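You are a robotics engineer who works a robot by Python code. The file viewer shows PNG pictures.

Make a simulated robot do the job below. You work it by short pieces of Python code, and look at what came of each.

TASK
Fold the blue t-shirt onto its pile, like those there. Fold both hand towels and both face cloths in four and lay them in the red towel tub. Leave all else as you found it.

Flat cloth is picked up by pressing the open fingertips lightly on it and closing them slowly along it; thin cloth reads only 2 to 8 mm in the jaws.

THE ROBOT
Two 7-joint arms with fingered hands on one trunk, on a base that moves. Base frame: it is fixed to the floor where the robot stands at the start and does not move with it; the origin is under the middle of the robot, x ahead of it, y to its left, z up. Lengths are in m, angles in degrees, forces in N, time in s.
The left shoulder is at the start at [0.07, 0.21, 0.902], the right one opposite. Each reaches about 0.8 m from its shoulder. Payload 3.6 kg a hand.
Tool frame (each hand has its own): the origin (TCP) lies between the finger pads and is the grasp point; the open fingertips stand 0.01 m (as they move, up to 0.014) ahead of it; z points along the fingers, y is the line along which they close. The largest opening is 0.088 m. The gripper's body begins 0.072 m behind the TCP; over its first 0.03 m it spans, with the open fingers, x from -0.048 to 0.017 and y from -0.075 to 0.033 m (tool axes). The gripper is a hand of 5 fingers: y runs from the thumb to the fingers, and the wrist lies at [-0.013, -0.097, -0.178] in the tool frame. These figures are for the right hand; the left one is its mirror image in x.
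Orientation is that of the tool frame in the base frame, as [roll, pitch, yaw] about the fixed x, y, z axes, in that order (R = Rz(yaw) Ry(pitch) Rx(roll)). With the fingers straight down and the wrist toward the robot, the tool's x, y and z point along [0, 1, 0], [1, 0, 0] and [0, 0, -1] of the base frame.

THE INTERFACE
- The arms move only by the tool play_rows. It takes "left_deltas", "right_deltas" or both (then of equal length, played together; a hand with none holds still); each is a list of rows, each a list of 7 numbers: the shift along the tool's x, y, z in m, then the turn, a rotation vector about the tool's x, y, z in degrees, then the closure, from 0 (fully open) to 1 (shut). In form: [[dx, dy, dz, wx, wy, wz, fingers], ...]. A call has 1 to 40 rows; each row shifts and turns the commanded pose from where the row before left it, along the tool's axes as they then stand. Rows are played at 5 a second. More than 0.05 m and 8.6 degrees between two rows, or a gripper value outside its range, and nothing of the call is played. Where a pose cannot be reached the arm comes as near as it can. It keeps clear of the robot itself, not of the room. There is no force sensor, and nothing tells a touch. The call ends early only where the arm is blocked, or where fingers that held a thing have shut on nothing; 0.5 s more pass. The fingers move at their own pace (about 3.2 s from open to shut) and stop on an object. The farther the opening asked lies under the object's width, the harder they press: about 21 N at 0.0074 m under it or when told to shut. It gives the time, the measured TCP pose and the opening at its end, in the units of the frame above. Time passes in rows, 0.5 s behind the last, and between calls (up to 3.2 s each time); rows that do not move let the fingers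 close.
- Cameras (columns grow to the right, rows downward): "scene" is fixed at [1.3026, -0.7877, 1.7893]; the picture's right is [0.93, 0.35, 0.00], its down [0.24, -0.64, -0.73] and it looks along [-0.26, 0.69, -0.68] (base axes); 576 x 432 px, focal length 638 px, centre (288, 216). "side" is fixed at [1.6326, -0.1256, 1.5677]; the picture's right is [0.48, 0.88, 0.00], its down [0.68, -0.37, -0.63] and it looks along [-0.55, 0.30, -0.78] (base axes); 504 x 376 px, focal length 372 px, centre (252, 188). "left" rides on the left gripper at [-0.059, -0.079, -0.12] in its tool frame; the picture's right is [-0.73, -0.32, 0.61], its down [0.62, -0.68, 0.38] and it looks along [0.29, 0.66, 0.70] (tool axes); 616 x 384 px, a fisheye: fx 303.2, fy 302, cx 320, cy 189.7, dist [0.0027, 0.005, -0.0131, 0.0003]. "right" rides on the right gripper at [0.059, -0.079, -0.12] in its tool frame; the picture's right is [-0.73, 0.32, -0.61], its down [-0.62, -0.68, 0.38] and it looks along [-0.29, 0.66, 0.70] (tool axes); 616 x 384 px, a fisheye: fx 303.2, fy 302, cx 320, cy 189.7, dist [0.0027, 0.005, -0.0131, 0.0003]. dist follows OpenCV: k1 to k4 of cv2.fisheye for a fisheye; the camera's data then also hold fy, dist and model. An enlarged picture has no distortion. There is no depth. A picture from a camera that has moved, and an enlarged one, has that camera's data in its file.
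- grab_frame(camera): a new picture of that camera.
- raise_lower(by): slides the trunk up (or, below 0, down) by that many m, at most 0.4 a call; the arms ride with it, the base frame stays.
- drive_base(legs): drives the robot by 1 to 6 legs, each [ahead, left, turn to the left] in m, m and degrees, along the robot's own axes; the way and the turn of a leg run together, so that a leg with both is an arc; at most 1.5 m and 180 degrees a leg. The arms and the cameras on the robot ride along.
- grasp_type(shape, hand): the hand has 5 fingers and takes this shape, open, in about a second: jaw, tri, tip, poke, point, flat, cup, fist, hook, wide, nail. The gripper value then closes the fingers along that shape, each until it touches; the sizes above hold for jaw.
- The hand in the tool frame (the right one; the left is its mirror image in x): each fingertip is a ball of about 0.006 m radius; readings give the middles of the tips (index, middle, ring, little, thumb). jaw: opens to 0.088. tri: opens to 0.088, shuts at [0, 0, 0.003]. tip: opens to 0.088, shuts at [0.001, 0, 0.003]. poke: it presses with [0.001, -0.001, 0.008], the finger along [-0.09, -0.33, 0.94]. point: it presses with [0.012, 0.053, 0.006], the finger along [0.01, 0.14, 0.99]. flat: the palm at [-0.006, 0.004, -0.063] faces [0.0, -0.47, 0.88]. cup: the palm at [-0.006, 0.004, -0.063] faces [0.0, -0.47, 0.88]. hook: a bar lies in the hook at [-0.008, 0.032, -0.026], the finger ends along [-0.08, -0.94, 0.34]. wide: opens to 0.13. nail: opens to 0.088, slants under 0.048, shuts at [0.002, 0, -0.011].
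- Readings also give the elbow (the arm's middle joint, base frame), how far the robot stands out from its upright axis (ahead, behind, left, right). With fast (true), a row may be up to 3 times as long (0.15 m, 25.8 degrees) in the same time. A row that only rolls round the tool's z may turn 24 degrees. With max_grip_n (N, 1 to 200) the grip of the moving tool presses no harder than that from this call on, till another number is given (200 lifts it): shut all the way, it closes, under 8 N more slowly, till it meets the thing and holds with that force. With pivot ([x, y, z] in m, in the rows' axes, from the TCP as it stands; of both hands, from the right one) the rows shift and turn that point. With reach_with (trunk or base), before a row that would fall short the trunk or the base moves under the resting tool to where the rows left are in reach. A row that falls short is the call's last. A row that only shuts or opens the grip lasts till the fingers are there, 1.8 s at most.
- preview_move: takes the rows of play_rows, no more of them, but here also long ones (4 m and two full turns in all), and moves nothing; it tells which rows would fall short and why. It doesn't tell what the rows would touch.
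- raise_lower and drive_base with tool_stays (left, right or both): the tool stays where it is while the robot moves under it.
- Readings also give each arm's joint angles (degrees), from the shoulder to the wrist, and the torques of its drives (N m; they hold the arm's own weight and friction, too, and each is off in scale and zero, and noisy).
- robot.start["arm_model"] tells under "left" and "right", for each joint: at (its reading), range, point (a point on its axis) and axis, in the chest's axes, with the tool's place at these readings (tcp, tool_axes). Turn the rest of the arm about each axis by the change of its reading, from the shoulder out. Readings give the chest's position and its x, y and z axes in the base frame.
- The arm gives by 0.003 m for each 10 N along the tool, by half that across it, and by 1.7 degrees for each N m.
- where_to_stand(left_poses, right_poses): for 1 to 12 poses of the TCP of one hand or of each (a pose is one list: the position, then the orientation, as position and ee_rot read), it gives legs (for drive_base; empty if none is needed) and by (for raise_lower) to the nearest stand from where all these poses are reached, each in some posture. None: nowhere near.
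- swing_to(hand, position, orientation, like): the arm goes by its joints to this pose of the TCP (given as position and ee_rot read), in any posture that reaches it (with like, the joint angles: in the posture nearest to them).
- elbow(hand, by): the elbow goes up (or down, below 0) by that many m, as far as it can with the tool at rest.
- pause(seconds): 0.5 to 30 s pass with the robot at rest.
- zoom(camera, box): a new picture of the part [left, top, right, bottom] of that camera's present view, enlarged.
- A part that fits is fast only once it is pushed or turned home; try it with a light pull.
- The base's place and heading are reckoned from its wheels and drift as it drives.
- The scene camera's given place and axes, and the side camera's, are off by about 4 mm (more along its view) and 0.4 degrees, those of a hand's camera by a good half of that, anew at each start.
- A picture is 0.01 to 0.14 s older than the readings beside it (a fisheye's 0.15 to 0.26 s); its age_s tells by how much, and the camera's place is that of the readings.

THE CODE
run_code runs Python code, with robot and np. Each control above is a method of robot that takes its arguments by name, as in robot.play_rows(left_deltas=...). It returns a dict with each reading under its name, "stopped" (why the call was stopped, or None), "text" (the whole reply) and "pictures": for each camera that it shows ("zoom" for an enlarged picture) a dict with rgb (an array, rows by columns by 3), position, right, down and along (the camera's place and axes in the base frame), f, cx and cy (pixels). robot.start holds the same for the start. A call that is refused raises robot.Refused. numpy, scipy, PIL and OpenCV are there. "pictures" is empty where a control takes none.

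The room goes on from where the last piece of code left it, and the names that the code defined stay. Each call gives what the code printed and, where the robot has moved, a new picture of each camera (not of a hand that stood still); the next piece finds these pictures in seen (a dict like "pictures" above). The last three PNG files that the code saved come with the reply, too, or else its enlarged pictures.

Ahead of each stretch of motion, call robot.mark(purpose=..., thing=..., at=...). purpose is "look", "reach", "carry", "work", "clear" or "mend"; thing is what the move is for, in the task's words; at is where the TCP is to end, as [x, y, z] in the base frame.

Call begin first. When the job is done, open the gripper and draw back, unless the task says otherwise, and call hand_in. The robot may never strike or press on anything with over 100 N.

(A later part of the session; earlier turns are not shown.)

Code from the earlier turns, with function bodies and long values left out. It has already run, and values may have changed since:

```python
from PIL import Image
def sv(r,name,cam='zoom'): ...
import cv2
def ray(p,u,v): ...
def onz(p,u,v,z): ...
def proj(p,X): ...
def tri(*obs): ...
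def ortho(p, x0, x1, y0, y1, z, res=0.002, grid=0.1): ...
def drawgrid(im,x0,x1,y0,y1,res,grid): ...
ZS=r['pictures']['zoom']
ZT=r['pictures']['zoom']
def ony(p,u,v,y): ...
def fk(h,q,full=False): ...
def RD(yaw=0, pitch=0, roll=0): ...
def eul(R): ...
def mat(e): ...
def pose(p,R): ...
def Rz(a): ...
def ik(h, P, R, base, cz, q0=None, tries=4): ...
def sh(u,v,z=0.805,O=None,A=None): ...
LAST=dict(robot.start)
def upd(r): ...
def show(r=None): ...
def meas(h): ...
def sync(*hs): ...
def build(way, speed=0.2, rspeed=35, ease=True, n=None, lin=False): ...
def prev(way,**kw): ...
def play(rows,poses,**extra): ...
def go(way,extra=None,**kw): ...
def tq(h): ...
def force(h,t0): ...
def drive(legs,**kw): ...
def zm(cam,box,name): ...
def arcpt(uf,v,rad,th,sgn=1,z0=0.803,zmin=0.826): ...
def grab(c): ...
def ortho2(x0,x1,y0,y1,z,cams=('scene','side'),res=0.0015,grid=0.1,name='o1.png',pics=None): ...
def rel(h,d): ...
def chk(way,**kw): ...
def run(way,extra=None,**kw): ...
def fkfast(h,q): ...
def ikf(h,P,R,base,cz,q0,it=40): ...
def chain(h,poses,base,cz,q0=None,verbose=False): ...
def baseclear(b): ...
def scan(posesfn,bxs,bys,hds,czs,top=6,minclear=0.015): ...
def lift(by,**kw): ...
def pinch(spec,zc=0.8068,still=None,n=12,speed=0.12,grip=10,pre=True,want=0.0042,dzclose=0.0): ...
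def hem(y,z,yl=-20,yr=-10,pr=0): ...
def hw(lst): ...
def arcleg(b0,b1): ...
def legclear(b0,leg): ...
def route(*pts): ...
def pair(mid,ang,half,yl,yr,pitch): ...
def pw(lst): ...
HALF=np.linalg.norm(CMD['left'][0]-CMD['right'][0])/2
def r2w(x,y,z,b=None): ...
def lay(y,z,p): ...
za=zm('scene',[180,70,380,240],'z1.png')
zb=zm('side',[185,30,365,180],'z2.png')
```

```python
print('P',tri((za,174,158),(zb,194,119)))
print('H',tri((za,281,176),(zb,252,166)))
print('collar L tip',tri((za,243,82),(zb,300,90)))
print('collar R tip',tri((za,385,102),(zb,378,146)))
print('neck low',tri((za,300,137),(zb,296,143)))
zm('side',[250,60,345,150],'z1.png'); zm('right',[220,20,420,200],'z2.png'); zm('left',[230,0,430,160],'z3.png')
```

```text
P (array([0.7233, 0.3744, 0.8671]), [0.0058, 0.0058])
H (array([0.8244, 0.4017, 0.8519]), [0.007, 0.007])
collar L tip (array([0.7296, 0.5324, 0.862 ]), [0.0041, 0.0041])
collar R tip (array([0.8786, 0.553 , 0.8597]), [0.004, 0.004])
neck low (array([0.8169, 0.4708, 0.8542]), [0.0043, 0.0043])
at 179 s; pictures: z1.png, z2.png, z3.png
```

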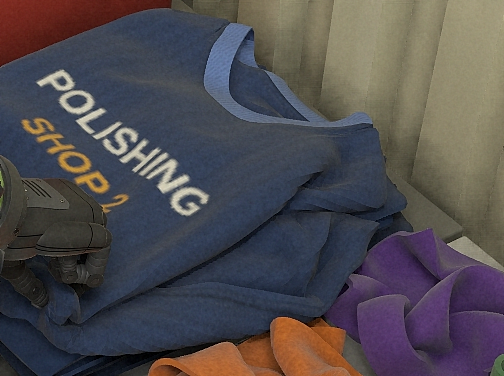

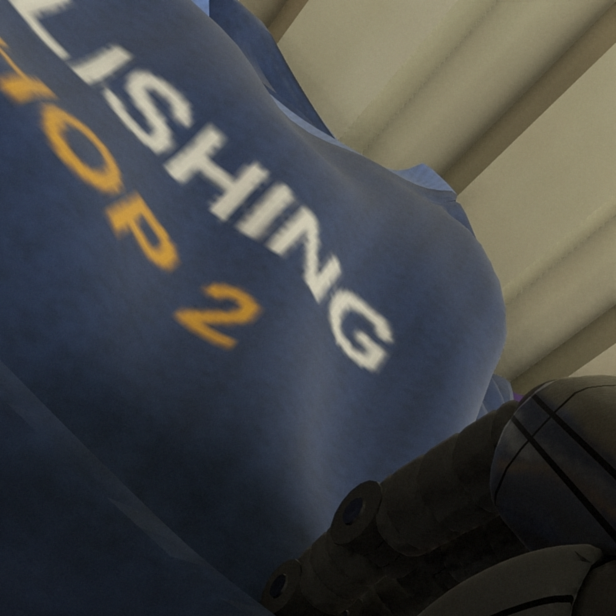

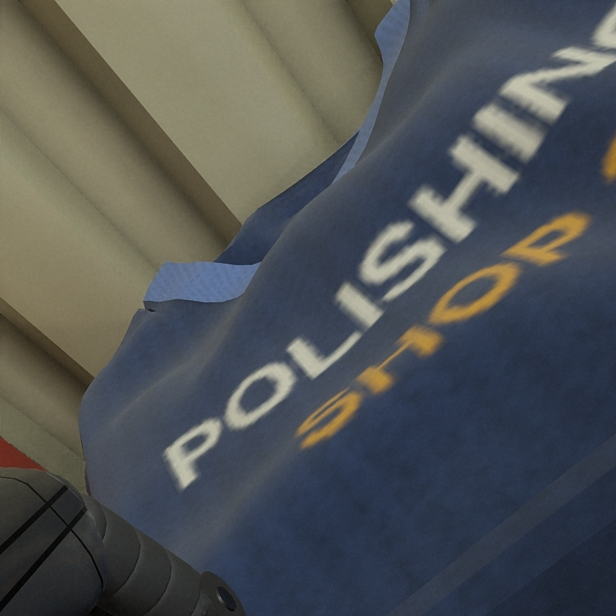

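```python
def lay2(y,z,p,toe): return ([0.821-0.093*(y-0.370),y,z],185.3,HALF+0.002,95-toe,97+toe,p)
robot.mark(purpose='mend',thing='blue t-shirt',at=[0.71,0.49,1.22])
run(pw([lay2(0.29,0.94,3,5),lay2(0.38,1.05,10,15),lay2(0.45,1.16,20,25),lay2(0.49,1.225,28,28)]),speed=0.16)
za=zm('scene',[180,0,380,170],'z1.png'); zb=zm('side',[205,0,365,145],'z2.png'); show()
```

```text
right hand would fall short: row 13, 14, 15, 16 (row 13: joint 7 at its end (1 is at the shoulder); short by 0.027 m and 3.0 degrees; another posture of the arm reaches the last pose; with reach_with the robot looks for a place from which the rows are in reach)
left fingertips at the last pose, as now bent (base frame): [[0.72, 0.488, 1.227], [0.706, 0.494, 1.227], [0.691, 0.497, 1.227], [0.678, 0.496, 1.237], [0.708, 0.477, 1.221]]
right fingertips at the last pose, as now bent (base frame): [[0.898, 0.502, 1.226], [0.911, 0.51, 1.227], [0.943, 0.488, 1.272], [0.952, 0.491, 1.275], [0.909, 0.492, 1.219]]
Traceback (most recent call last):
  File "code69", line 4, in <module>
    run(pw([lay2(0.29,0.94,3,5),lay2(0.38,1.05,10,15),lay2(0.45,1.16,20,25),lay2(0.49,1.225,28,28)]),speed=0.16)
    ~~~^^^^^^^^^^^^^^^^^^^^^^^^^^^^^^^^^^^^^^^^^^^^^^^^^^^^^^^^^^^^^^^^^^^^^^^^^^^^^^^^^^^^^^^^^^^^^^^^^^^^^^^^^
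  File "code29", line 15, in run
    if not ok: raise RuntimeError('not in reach')
               ^^^^^^^^^^^^^^^^^^^^^^^^^^^^^^^^^^
RuntimeError: not in reach
at 179 s; pictures: scene, side
```

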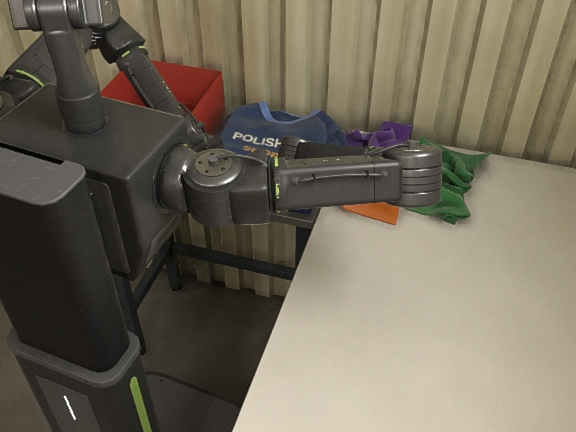

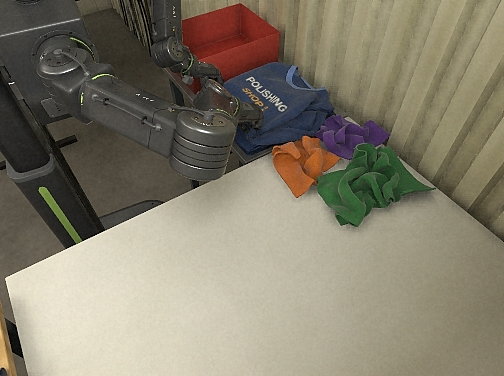

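```python
best=None
for toe,p in [(24,25),(20,28),(17,28),(14,28)]:
    w=pw([lay2(0.29,0.94,3,5),lay2(0.38,1.05,10,12),lay2(0.45,1.16,20,toe),lay2(0.49,1.225,p,toe),lay2(0.535,1.2,p,toe)])
    rows,_=build(w,speed=0.2)
    t=robot.preview_move(left_deltas=rows['left'],right_deltas=rows['right'])['text']; print(toe,p,t.split('\n')[0][:120])
    if t.startswith('every'): best=(toe,p);break
toe,p=best
run(pw([lay2(0.29,0.94,3,5),lay2(0.38,1.05,10,12),lay2(0.45,1.16,20,toe),lay2(0.49,1.225,p,toe)]),speed=0.16)
za=zm('scene',[180,0,380,170],'z1.png'); zb=zm('side',[205,0,365,145],'z2.png'); show()
```

```text
24 25 right hand would fall short: row 11, 12, 13, 14, 15 (row 11: joint 7 at its end (1 is at the shoulder); short by 0.015 m
20 28 right hand would fall short: row 13, 14, 15 (row 13: joint 7 at its end (1 is at the shoulder); short by 0.019 m and 2.0
17 28 right hand would fall short: row 14, 15 (row 14: joint 7 at its end (1 is at the shoulder); short by 0.01 m and 0.0 degr
14 28 every row is in reach
t 183.2 err mm {'left': [-0.1, 0.4, -0.5], 'right': [0.6, -0.0, -0.2]} w 0.0055 0.007
left [0.7101, 0.4812, 1.2245] [152.1, 0.1, 170.8] w 0.0055 q [128.6, 18.4, -114.8, 79.6, 69.3, -48.5, 69.6] elb [0.448, 0.121, 1.332]
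right [0.91, 0.4992, 1.2248] [152.1, 0.0, -158.9] w 0.007 q [118.2, 39.4, -102.0, 74.2, -88.4, 38.5, -161.1] elb [1.113, 0.089, 1.27]
base [0.7217, -0.2001, 88.4] chest [0.7224, -0.1944, 1.1549] t 183.2 stopped None
at 184 s; pictures: scene, right, left, side, z1.png, z2.png
```

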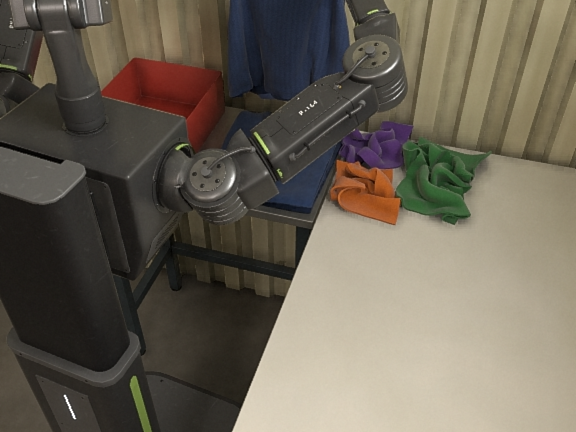

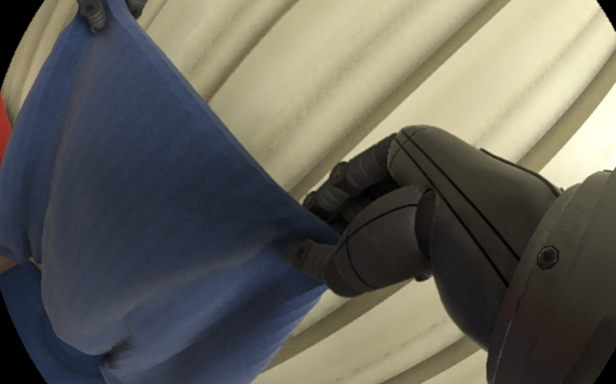

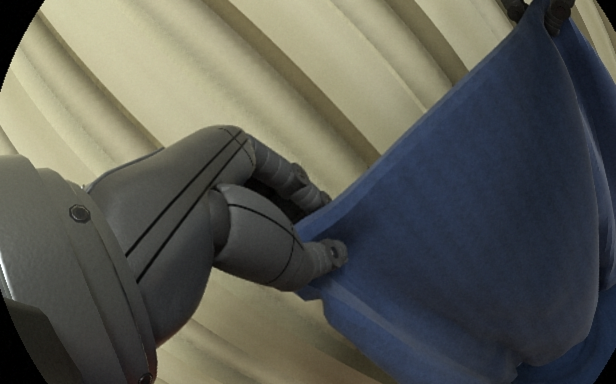

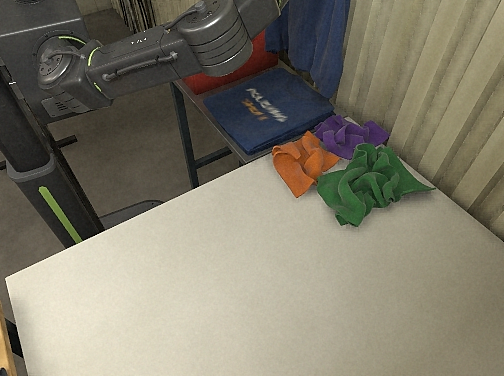

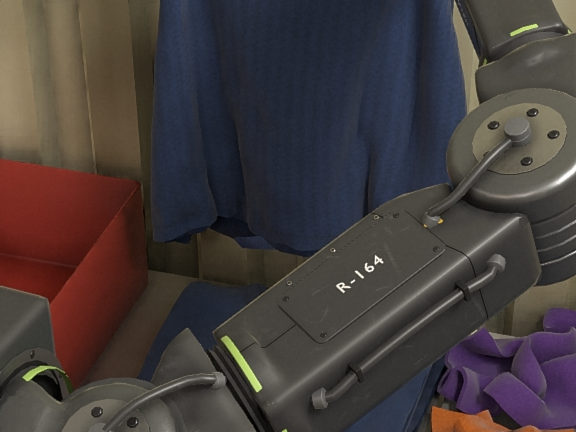

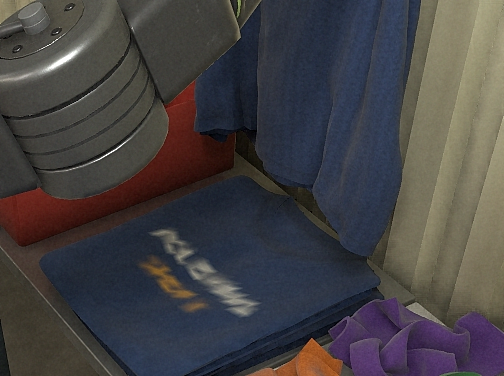

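```python
print(tri((za,160,238),(zb,195,132)),tri((za,186,241),(zb,222,135)),tri((za,247,228),(zb,262,160)),tri((za,305,252),(zb,300,187)))
ortho2(0.6,1.05,0.35,0.7,0.90,cams=('left','right'),res=0.0008,grid=0.05)
```

```text
(array([0.6839, 0.4379, 0.9266]), [0.0099, 0.0099]) (array([0.6961, 0.469 , 0.9139]), [0.0046, 0.0046]) (array([0.7537, 0.4941, 0.915 ]), [0.0149, 0.0149]) (array([0.8056, 0.5166, 0.8927]), [0.0088, 0.0088])
at 186 s; pictures: o1.png
```

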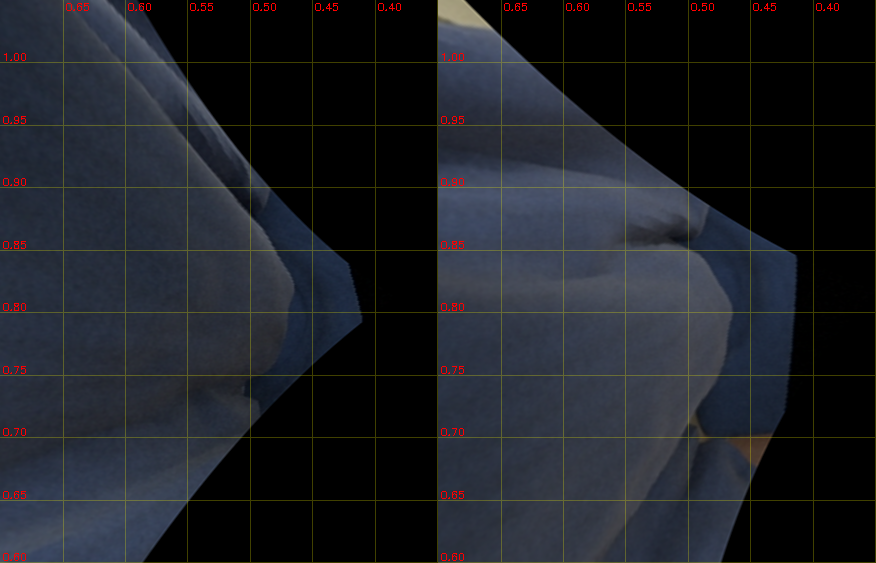

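```python
robot.mark(purpose='carry',thing='blue t-shirt',at=[0.73,0.23,0.865])
run(pw([lay2(0.535,1.21,28,14),lay2(0.538,1.178,28,14)]),speed=0.08)
run(pw([lay2(0.50,1.148,24,14),lay2(0.43,1.085,15,14),lay2(0.37,1.025,9,12),lay2(0.31,0.96,4,9),lay2(0.262,0.905,3,5),lay2(0.234,0.866,6,2)]),speed=0.1)
za=zm('scene',[180,70,380,240],'z1.png'); zb=zm('side',[185,30,365,180],'z2.png'); show()
ortho2(0.6,1.1,0.12,0.66,0.85,res=0.001,grid=0.05)
```

```text
t 187.4 err mm {'left': [0.1, 0.2, -0.5], 'right': [0.4, 0.3, 0.0]} w 0.0055 0.007
t 192.9 err mm {'left': [0.1, -0.7, 1.0], 'right': [-0.2, -0.3, 0.1]} w 0.0059 0.007
left [0.7341, 0.2241, 0.867] [174.1, 0.0, -177.0] w 0.0059 q [104.3, 7.1, -127.1, 123.4, 44.9, -79.6, 134.6] elb [0.506, 0.179, 1.213]
right [0.9331, 0.2429, 0.8661] [173.9, 0.1, -171.0] w 0.007 q [92.8, 65.0, -120.9, 133.4, -156.4, 55.4, -95.8] elb [1.205, 0.011, 1.147]
base [0.7217, -0.2001, 88.4] chest [0.7229, -0.1957, 1.1547] t 192.9 stopped None
at 194 s; pictures: scene, right, left, side, z1.png, z2.png, o1.png
```

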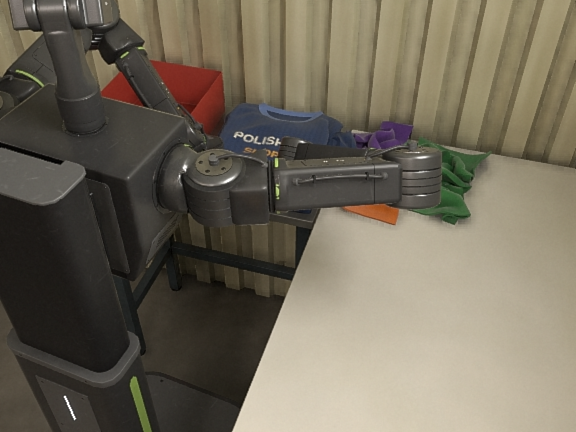

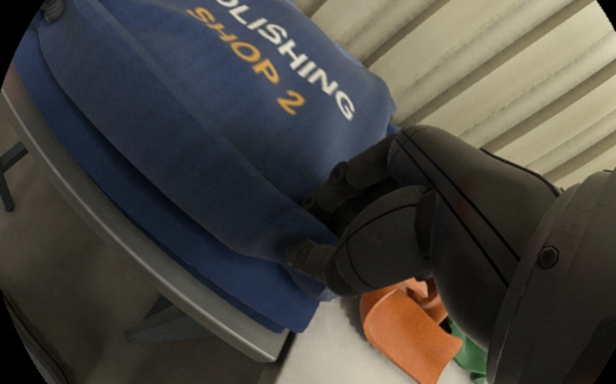

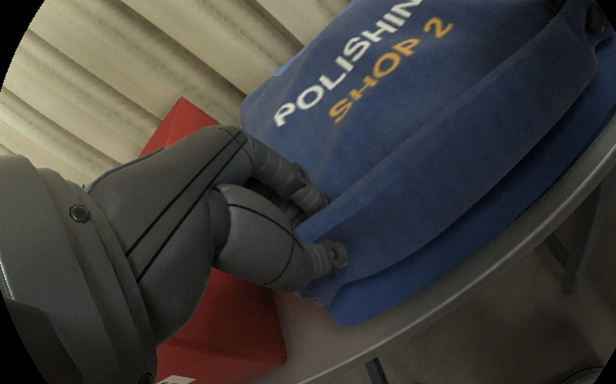

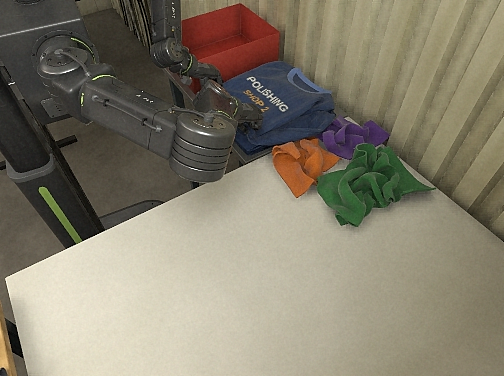

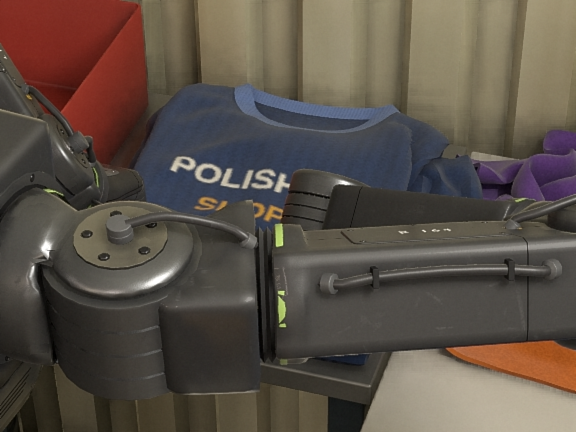

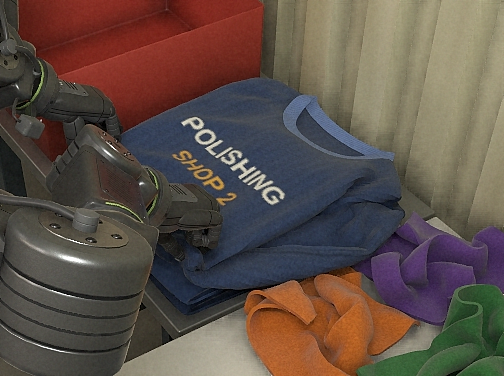

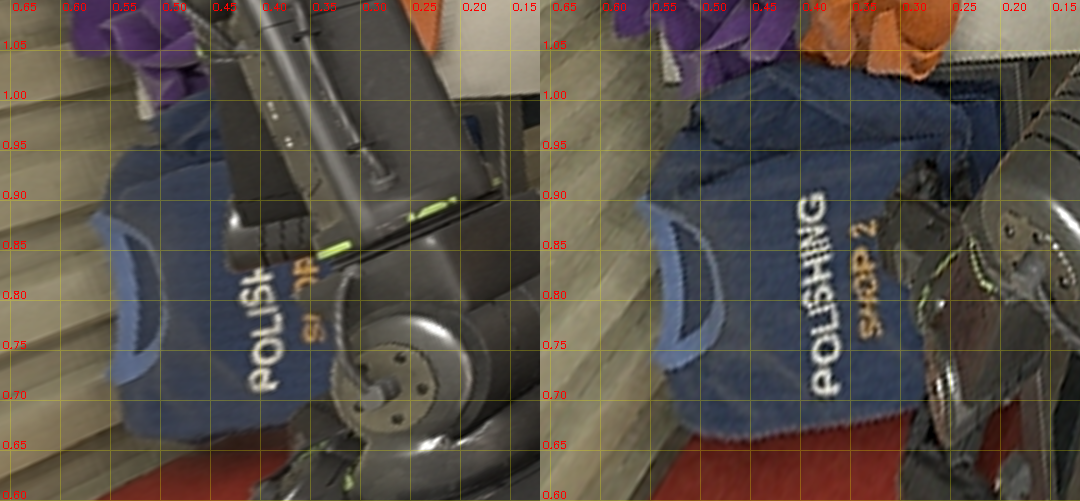

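```python
print('tip',tri((za,470,160),(zb,405,213)),'P',tri((za,177,157),(zb,196,119)),'colL',tri((za,247,85),(zb,303,95)),'colR',tri((za,397,110),(zb,394,158)))
robot.mark(purpose='clear',thing='blue t-shirt',at=[0.72,0.17,0.98])
way={'left':[(rel('left',[0,-0.004,-0.006]),None,0.6),(rel('left',[0,-0.02,0.03]),None,0.5),(rel('left',[-0.01,0.0,0.13]),RD(90,0),0.5)],
     'right':[(rel('right',[0,-0.004,-0.006]),None,0.6),(rel('right',[0,-0.02,0.03]),None,0.5),(rel('right',[0.08,0.03,0.15]),RD(100,-5),0.5)]}
run(way,speed=0.09); show()
zb=zm('side',[185,30,365,180],'z2.png')
ortho2(0.6,1.1,0.12,0.66,0.84,cams=('left','right'),res=0.001,grid=0.05)
```

```text
tip (array([0.9793, 0.5242, 0.8344]), [0.002, 0.002]) P (array([0.7258, 0.3759, 0.868 ]), [0.0058, 0.0058]) colL (array([0.7326, 0.5362, 0.8559]), [0.0049, 0.0049]) colR (array([0.8838, 0.5788, 0.8355]), [0.0038, 0.0038])
t 200.0 err mm {'left': [0.4, 0.2, -0.2], 'right': [0.2, -0.7, 0.2]} w 0.0429 0.0433
left [0.7244, 0.225, 0.9958] [-179.7, -0.2, 179.8] w 0.0429 q [126.7, 16.3, -119.1, 127.2, 71.6, -68.0, 115.6] elb [0.458, 0.129, 1.324]
right [1.0135, 0.2725, 1.0162] [-175.0, 0.1, -170.0] w 0.0433 q [119.2, 73.1, -113.6, 120.9, -100.5, 63.8, -140.8] elb [1.222, -0.036, 1.201]
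base [0.7217, -0.2001, 88.4] chest [0.723, -0.1958, 1.1546] t 200.0 stopped None
at 200 s; pictures: scene, right, left, side, z2.png, o1.png
```

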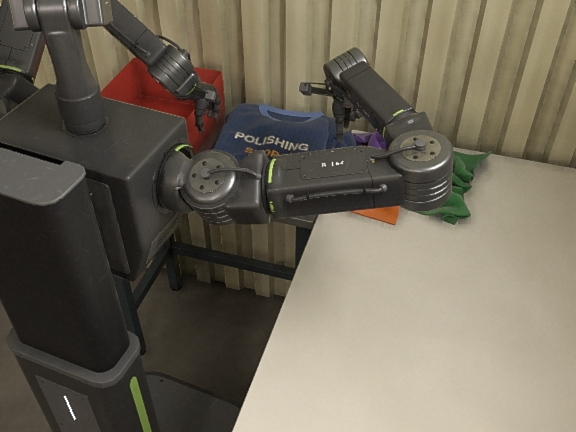

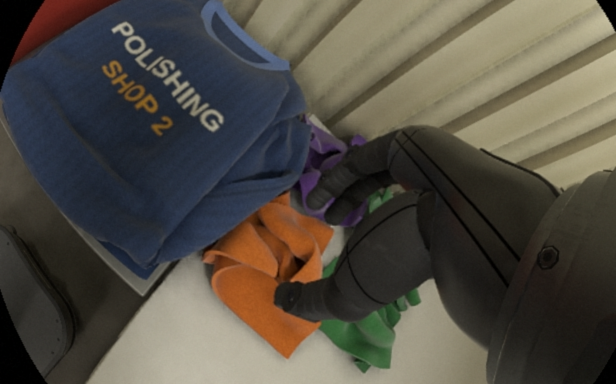

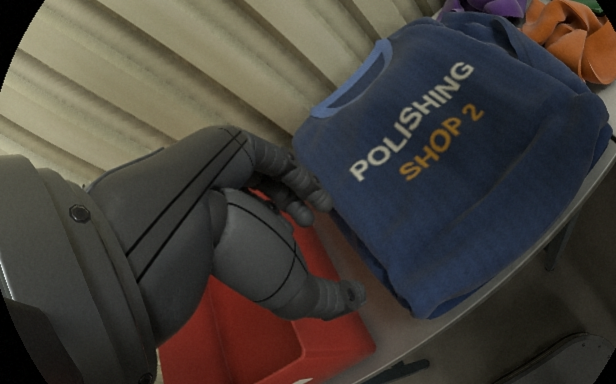

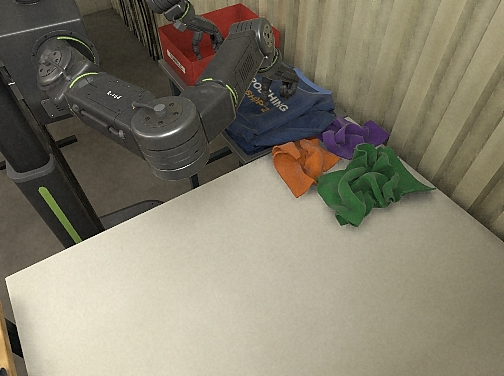

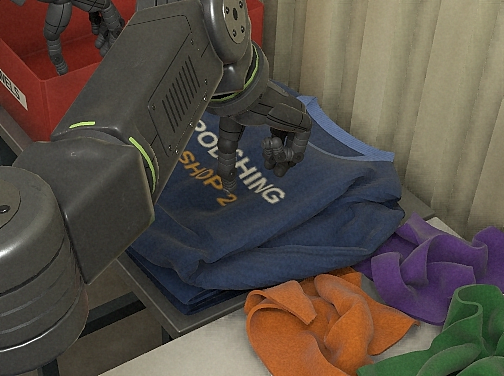

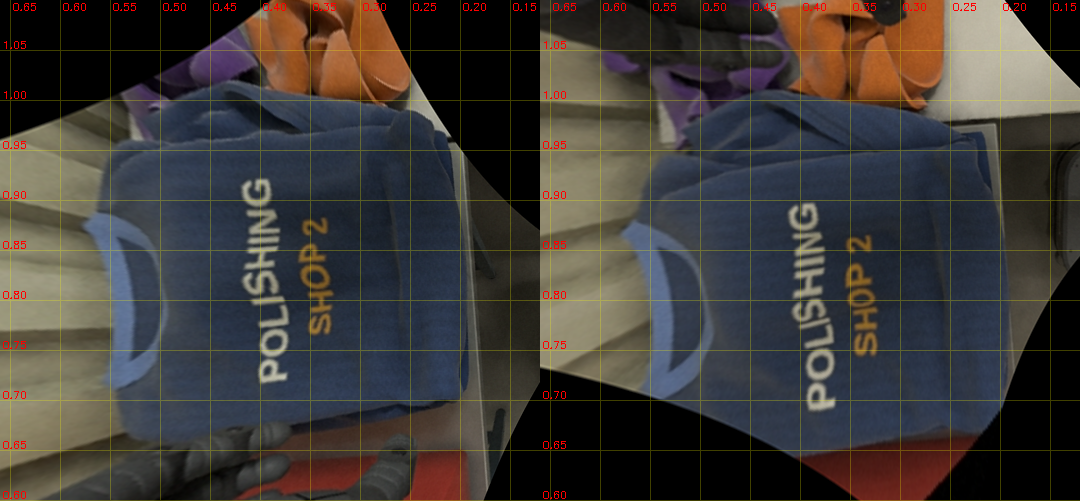

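```python
zr=zm('right',[130,70,340,290],'z1.png'); zb=zm('side',[250,75,350,155],'z2.png'); zl=zm('left',[420,0,616,150],'z3.png')
```

```text
at 200 s; pictures: z1.png, z2.png, z3.png
```

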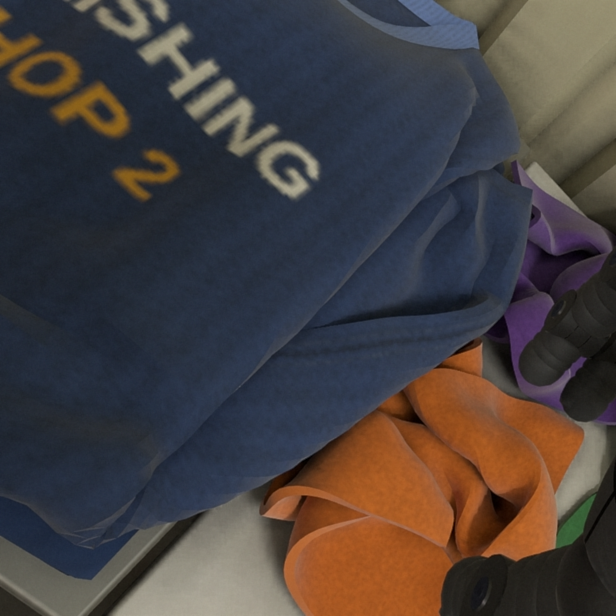

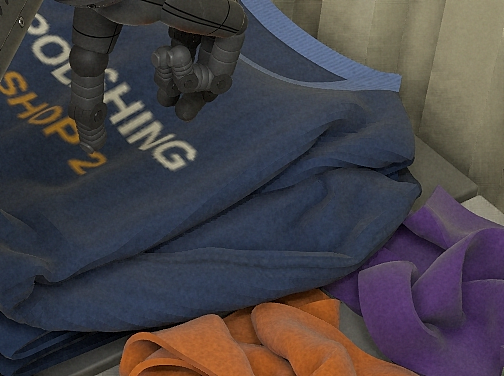

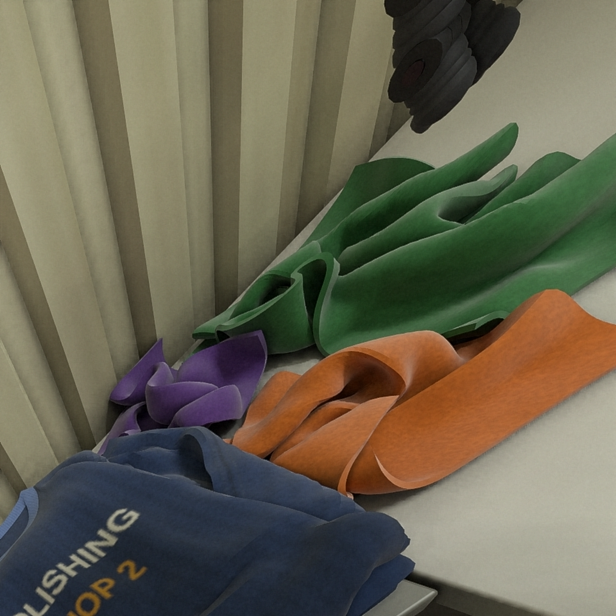

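```python
print('crease apex',tri((zr,487,295),(zb,352,258)))
print('hem corner',tri((zr,532,190),(zb,421,188)))
print('crease start',tri((zr,305,329),(zb,205,249)))
print('shoulder',tri((zr,519,153),(zb,414,158)))
print('G',tri((zr,300,195),(zb,181,170)))
print('orange corner',tri((zr,481,343),(zb,340,301)))
print('purple tip',tri((zr,514,161),(zb,440,186)))
for uv in [(500,325),(470,343),(410,380),(340,435),(270,480),(200,512)]: print(uv,onz(zr,*uv,0.835))
for uv in [(440,170),(370,260),(290,335),(170,450)]: print('top edge',onz(zr,*uv,0.855))
```

```text
crease apex (array([0.9992, 0.4574, 0.8154]), [0.0008, 0.0008])
hem corner (array([0.9706, 0.5335, 0.824 ]), [0.0021, 0.0021])
crease start (array([0.9492, 0.3676, 0.8158]), [0.0112, 0.0112])
shoulder (array([0.9471, 0.5442, 0.8273]), [0.0015, 0.0015])
G (array([0.8976, 0.3913, 0.8398]), [0.0004, 0.0004])
orange corner (array([1.0183, 0.4374, 0.8039]), [0.0001, 0.0001])
purple tip (array([0.9471, 0.5738, 0.792 ]), [0.0016, 0.0016])
(500, 325) [1.0144 0.4334 0.835 ]
(470, 343) [1.0091 0.4098 0.835 ]
(410, 380) [1.0001 0.3677 0.835 ]
(340, 435) [0.995 0.322 0.835]
(270, 480) [0.9877 0.2865 0.835 ]
(200, 512) [0.9777 0.2593 0.835 ]
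top edge [0.9292 0.4579 0.855 ]
top edge [0.9437 0.3852 0.855 ]
top edge [0.9476 0.3291 0.855 ]
top edge [0.9528 0.2635 0.855 ]
at 200 s; pictures: none, as the robot has not moved
```

```python
robot.mark(purpose='work',thing='blue t-shirt',at=[0.95,0.41,0.84])
way={'right':[([1.03,0.385,0.92],RD(92,0),0.1),([1.029,0.41,0.86],RD(88,0),0.0),([1.027,0.412,0.827],RD(88,0),0.0)]}
run(way,speed=0.15)
run({'right':[([0.995,0.412,0.829],RD(90,0),None),([0.97,0.411,0.838],RD(93,0),None),([0.952,0.41,0.841],RD(95,0),None)]},speed=0.05); show()
zb=zm('side',[220,50,350,165],'z2.png')
```

```text
t 203.4 err mm {'right': [0.7, 0.1, 0.1]} w 0.0429 0.0827
t 206.0 err mm {'right': [0.5, 1.0, 0.0]} w 0.0429 0.0807
left [0.7245, 0.225, 0.9957] [-179.7, -0.2, 179.8] w 0.0429 q [126.8, 16.2, -119.1, 127.3, 71.7, -68.1, 115.7] elb [0.459, 0.129, 1.324]
right [0.9525, 0.411, 0.841] [-179.8, 0.0, -175.1] w 0.0807 q [91.9, 43.1, -117.6, 88.8, -124.2, 39.1, -117.9] elb [1.1311, 0.103, 1.1489]
base [0.7217, -0.2001, 88.4] chest [0.7229, -0.195, 1.1542] t 206.0 stopped None
at 206 s; pictures: scene, right, side, z2.png
```

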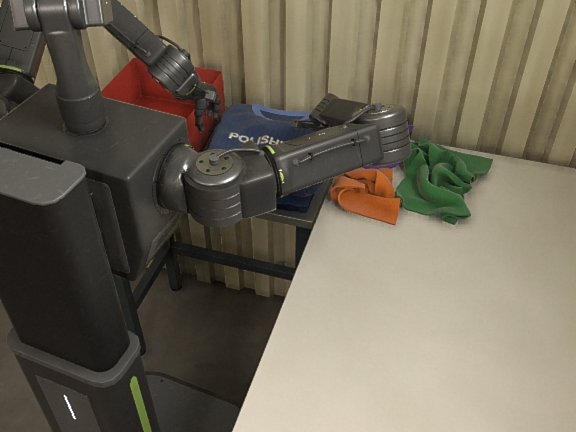

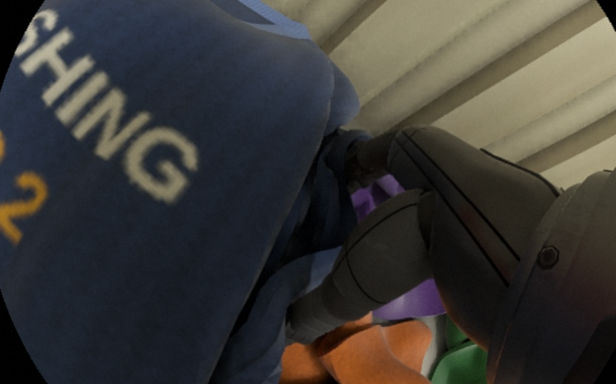

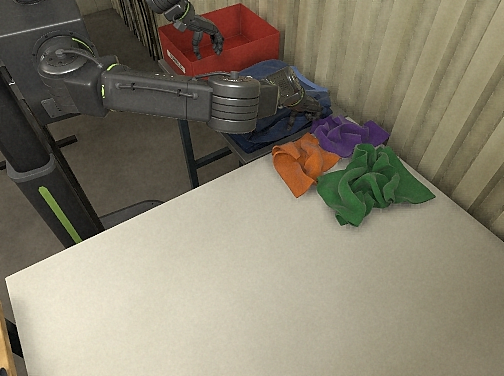

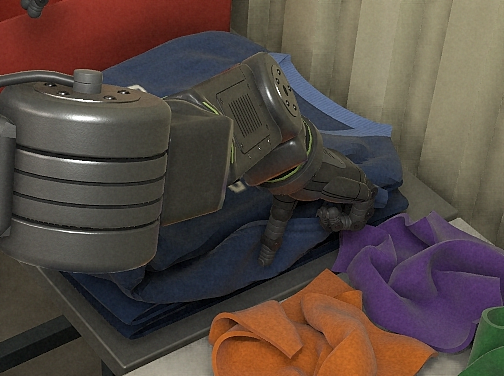

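```python
robot.mark(purpose='clear',thing='blue t-shirt',at=[1.0,0.28,1.0])
run({'right':[([0.985,0.405,0.85],None,None),([1.0,0.36,0.93],RD(97,-3),0.2),([1.0,0.275,1.01],RD(100,-5),0.45)]},speed=0.15)
ortho2(0.6,1.1,0.12,0.66,0.845,cams=('left','right'),res=0.001,grid=0.05)
zb=zm('side',[195,40,355,170],'z2.png'); zr=zm('right',[0,0,340,300],'z1.png')
```

```text
t 209.5 err mm {'right': [-0.4, 0.7, 0.1]} w 0.0429 0.0464
at 209 s; pictures: scene, right, side, o1.png, z2.png, z1.png
```

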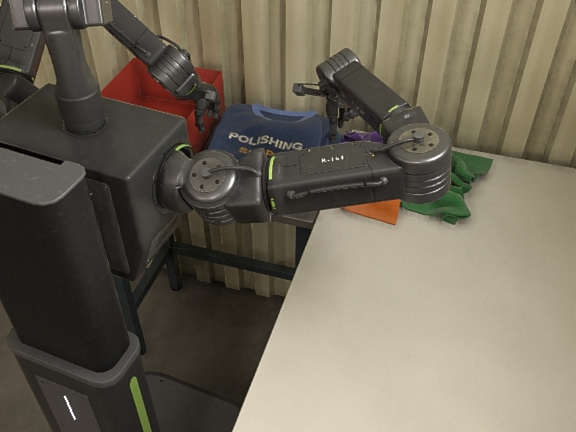

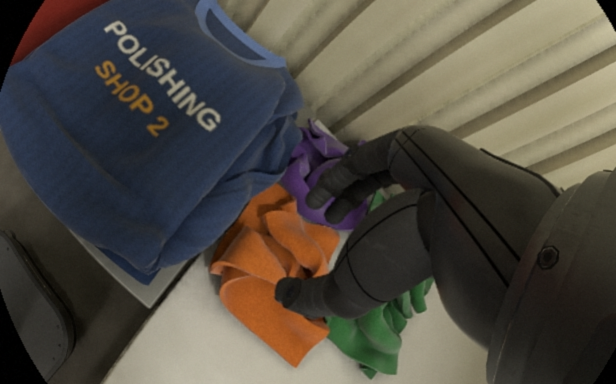

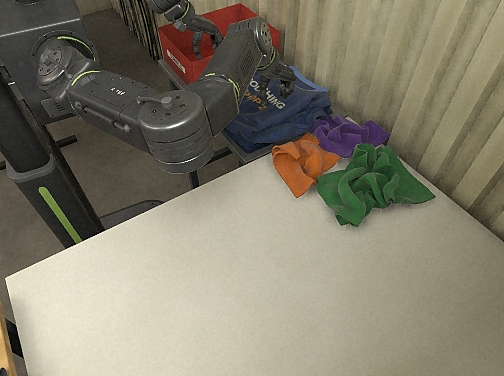

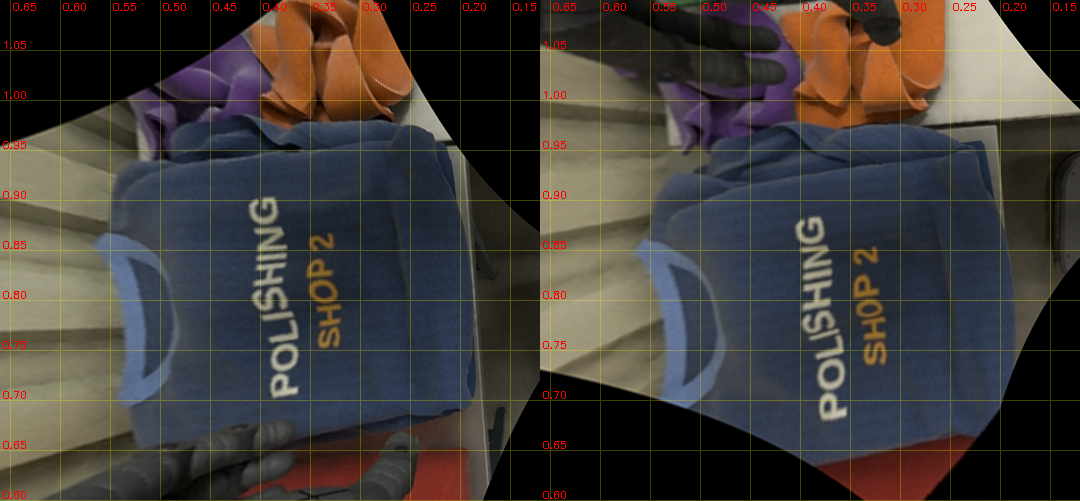

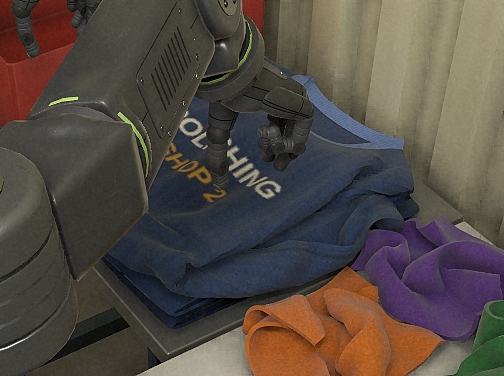

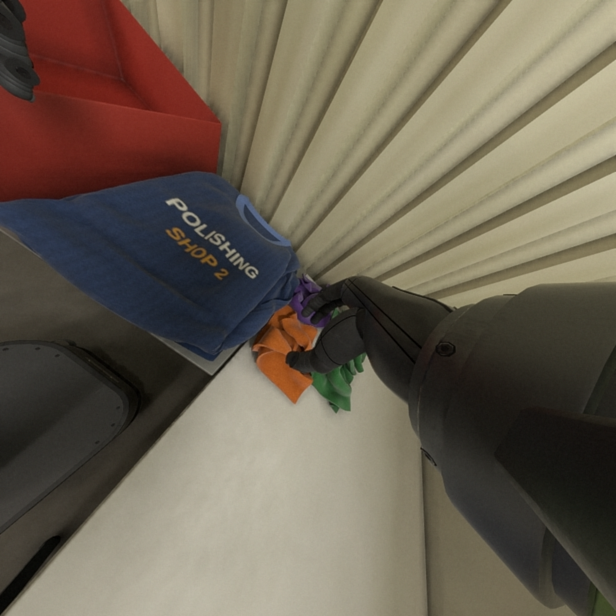

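```python
robot.mark(purpose='work',thing='blue t-shirt',at=[0.93,0.39,0.84])
way={'left':[([0.735,0.36,0.93],RD(95,0),0.15),([0.735,0.39,0.875],RD(95,0),0.05),([0.735,0.39,0.851],RD(95,0),0.05)],
     'right':[([1.0,0.365,0.93],RD(94,0),0.15),([0.998,0.392,0.87],RD(90,0),0.03),([0.995,0.392,0.832],RD(90,0),0.03)]}
run(way,speed=0.13)
run({'right':[([0.965,0.392,0.837],RD(92,0),None),([0.928,0.39,0.84],RD(95,0),None)]},speed=0.05)
print(LAST['left_position'],LAST['right_position'])
robot.mark(purpose='clear',thing='blue t-shirt',at=[1.0,0.28,1.0])
run({'right':[([0.965,0.39,0.845],None,None),([0.995,0.36,0.93],RD(97,-3),0.2),([1.0,0.275,1.01],RD(100,-5),0.45)],
     'left':[([0.735,0.39,0.853],None,None),([0.73,0.35,0.93],RD(93,0),0.2),([0.724,0.225,1.0],RD(90,0),0.45)]},speed=0.13)
ortho2(0.6,1.1,0.12,0.66,0.845,cams=('left','right'),res=0.001,grid=0.05)
zb=zm('side',[195,40,355,170],'z2.png')
```

```text
t 212.6 err mm {'left': [0.3, 0.6, 2.8], 'right': [0.4, 0.7, 0.4]} w 0.0796 0.08
t 215.1 err mm {'right': [4.1, 0.7, 0.2]} w 0.0764 0.0835
[0.735, 0.3913, 0.8537] [0.9321, 0.3907, 0.8402]
t 218.5 err mm {'right': [-0.3, 0.7, 0.5], 'left': [-0.1, 0.1, -0.4]} w 0.0491 0.0488
at 218 s; pictures: scene, left, side, o1.png, z2.png
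```

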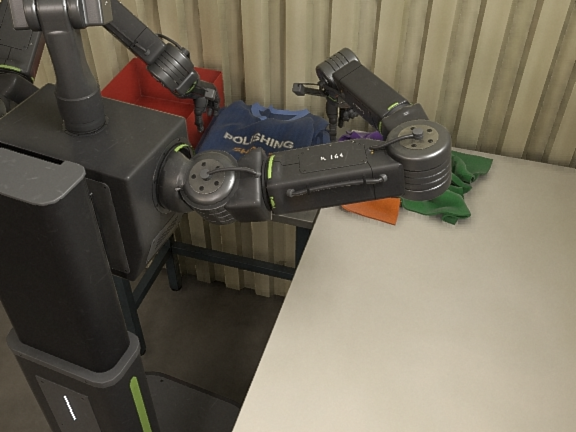

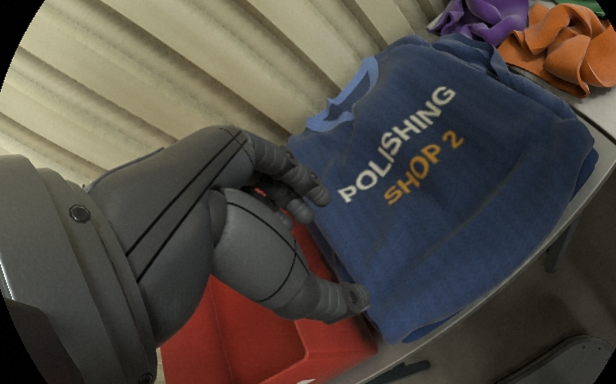

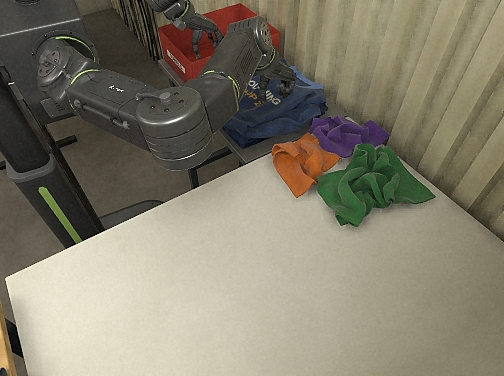

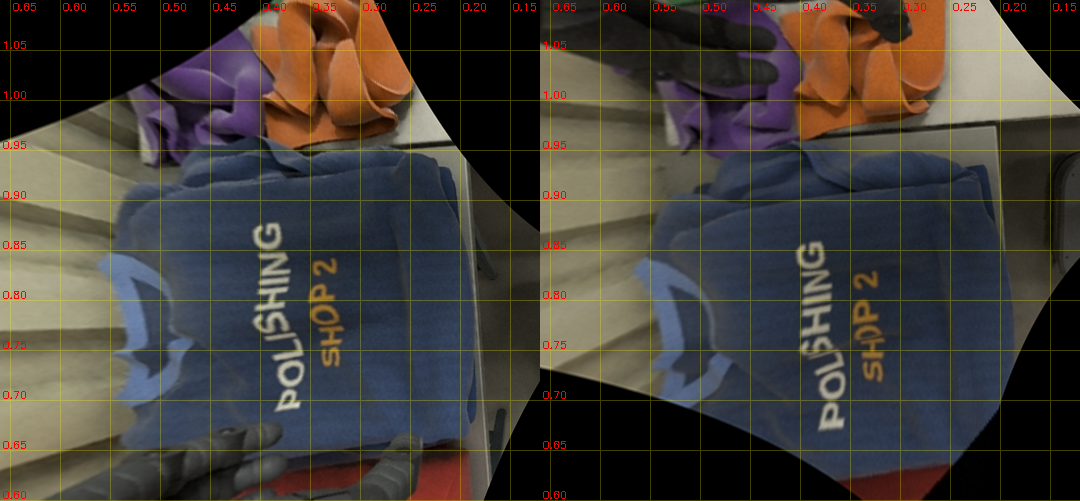

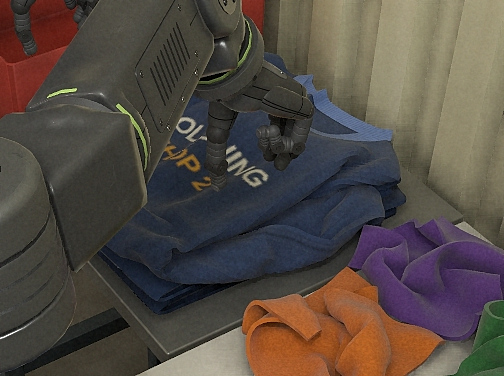

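```python
zs=zm('side',[190,50,350,170],'z0.png')
Image.fromarray(np.hstack([ZS['rgb'],zs['rgb']])).save('z1.png')
zt=zm('scene',[50,40,250,200],'z0.png')
Image.fromarray(np.hstack([ZT['rgb'],zt['rgb']])).save('z2.png')
zl=zm('left',[280,200,500,384],'z3.png')
```

```text
at 218 s; pictures: z0.png, z2.png, z3.png
```

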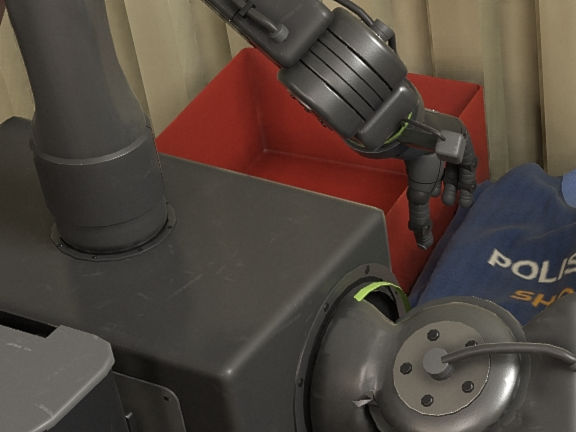

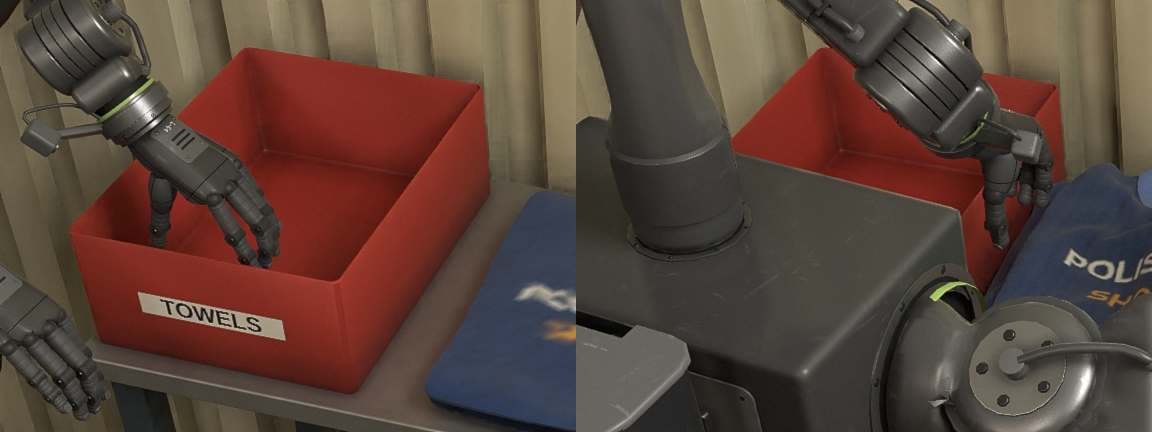

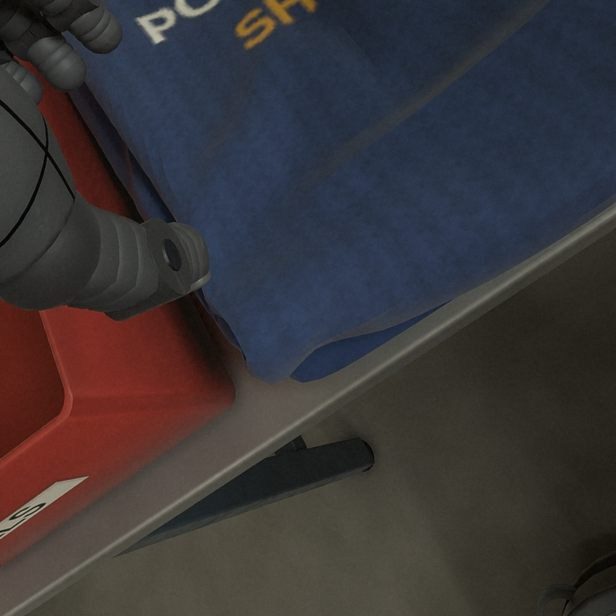

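```python
Image.fromarray(np.hstack([ZS['rgb'],zs['rgb']])).save('z1.png')
Image.fromarray(np.hstack([ortho(ZS,0.8,1.05,0.15,0.65,0.80,res=0.0007,grid=0.02),ortho(zs,0.8,1.05,0.15,0.65,0.80,res=0.0007,grid=0.02)])).save('o1.png')
print(onz(zl,300,380,0.80),onz(zl,270,382,0.83),onz(zl,234,395,0.795))
```

```text
[0.6627 0.194  0.8   ] [0.6615 0.1942 0.83  ] [0.6267 0.2026 0.795 ]
at 218 s; pictures: z1.png, o1.png
```

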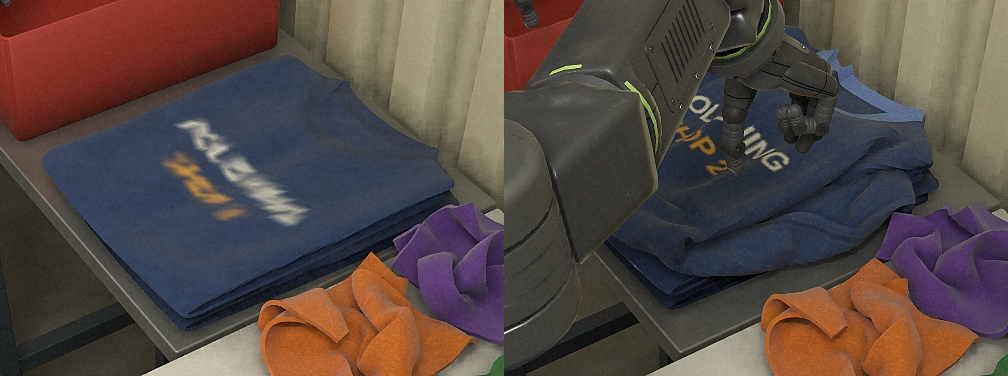

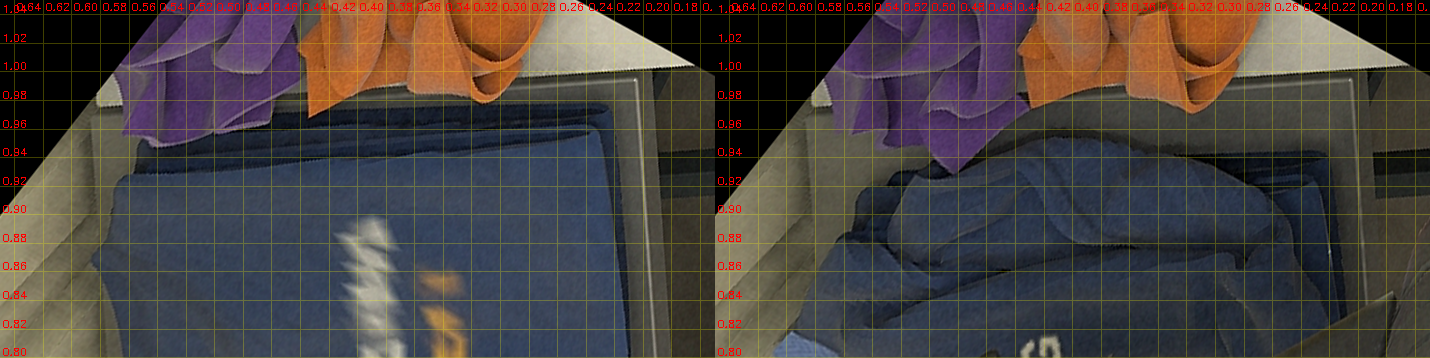

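```python
from scipy.ndimage import gaussian_filter, median_filter
def sweep(pics,x0,x1,y0,y1,z0,z1,res=0.001,dz=0.001,win=6,hp=4):
    zs=np.arange(z0,z1,dz); C=[]
    for z in zs:
        F=[]
        for p in pics:
            im=ortho(p,x0,x1,y0,y1,z,res=res,grid=0).astype(np.float32); g=np.log(im.mean(2)+8); g=gaussian_filter(g,0.7)-gaussian_filter(g,hp)
            F.append(g/np.sqrt(gaussian_filter(g*g,win)+2e-5))
        c=0;k=0
        for i in range(len(F)):
            for j in range(i): c=c+gaussian_filter(F[i]*F[j],win);k+=1
        C.append(c/k)
    C=np.array(C); return zs[C.argmax(0)],C.max(0)
def hshow(H,Cf,x0,x1,y0,y1,res,lo,hi,thr=0.2,grid=0.05):
    im=cv2.applyColorMap((np.clip((H-lo)/(hi-lo),0,1)*255).astype(np.uint8),cv2.COLORMAP_JET)[...,::-1].copy(); im[Cf<thr]=0
    return drawgrid(im,x0,x1,y0,y1,res,grid)
zl=zm('left',[280,10,616,350],'z0.png'); zr=zm('right',[0,0,320,290],'z0.png')
def zoom_at(cam,X,rad):
    p=grab(cam); c=proj(p,np.array(X)); d=np.linalg.norm(np.array(X)-p['position']); r_=rad/d*p['f']
    H,W=p['rgb'].shape[:2]
    box=[int(max(0,c[0]-r_)),int(max(0,c[1]-r_)),int(min(W,c[0]+r_)),int(min(H,c[1]+r_))]
    return robot.zoom(camera=cam,box=box)['pictures']['zoom']
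H,Cf=sweep([zl,zr],0.62,1.0,0.17,0.6,0.81,0.9,win=8)
Image.fromarray(np.hstack([hshow(H,Cf,0.62,1.0,0.17,0.6,0.001,0.82,0.89),ortho(zl,0.62,1.0,0.17,0.6,0.855,res=0.001,grid=0.05),ortho(zr,0.62,1.0,0.17,0.6,0.855,res=0.001,grid=0.05)])).save('o1.png')
print(np.round(median_filter(H,15)[::30,::36],3))
```

```text
[[0.813 0.851 0.866 0.85  0.833 0.898 0.824 0.841 0.826 0.811 0.81  0.81 ]
 [0.823 0.831 0.814 0.858 0.831 0.875 0.81  0.827 0.83  0.81  0.81  0.81 ]
 [0.811 0.865 0.867 0.81  0.85  0.85  0.871 0.847 0.869 0.835 0.886 0.878]
 [0.825 0.817 0.813 0.837 0.834 0.852 0.875 0.868 0.867 0.872 0.885 0.853]
 [0.852 0.851 0.855 0.869 0.879 0.881 0.877 0.826 0.869 0.854 0.887 0.81 ]
 [0.836 0.859 0.856 0.841 0.863 0.882 0.826 0.887 0.833 0.827 0.85  0.888]
 [0.882 0.81  0.859 0.864 0.844 0.812 0.856 0.887 0.869 0.84  0.823 0.868]
 [0.818 0.85  0.88  0.822 0.82  0.813 0.855 0.896 0.876 0.839 0.869 0.849]
 [0.81  0.81  0.821 0.843 0.821 0.849 0.851 0.822 0.865 0.869 0.874 0.826]
 [0.864 0.891 0.874 0.85  0.854 0.881 0.821 0.862 0.853 0.822 0.828 0.828]
 [0.81  0.891 0.828 0.852 0.852 0.875 0.858 0.875 0.847 0.82  0.853 0.834]
 [0.827 0.815 0.821 0.827 0.853 0.88  0.827 0.824 0.883 0.883 0.877 0.855]
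 [0.852 0.828 0.853 0.826 0.84  0.877 0.863 0.863 0.863 0.862 0.887 0.827]]
at 218 s; pictures: z0.png, o1.png
```

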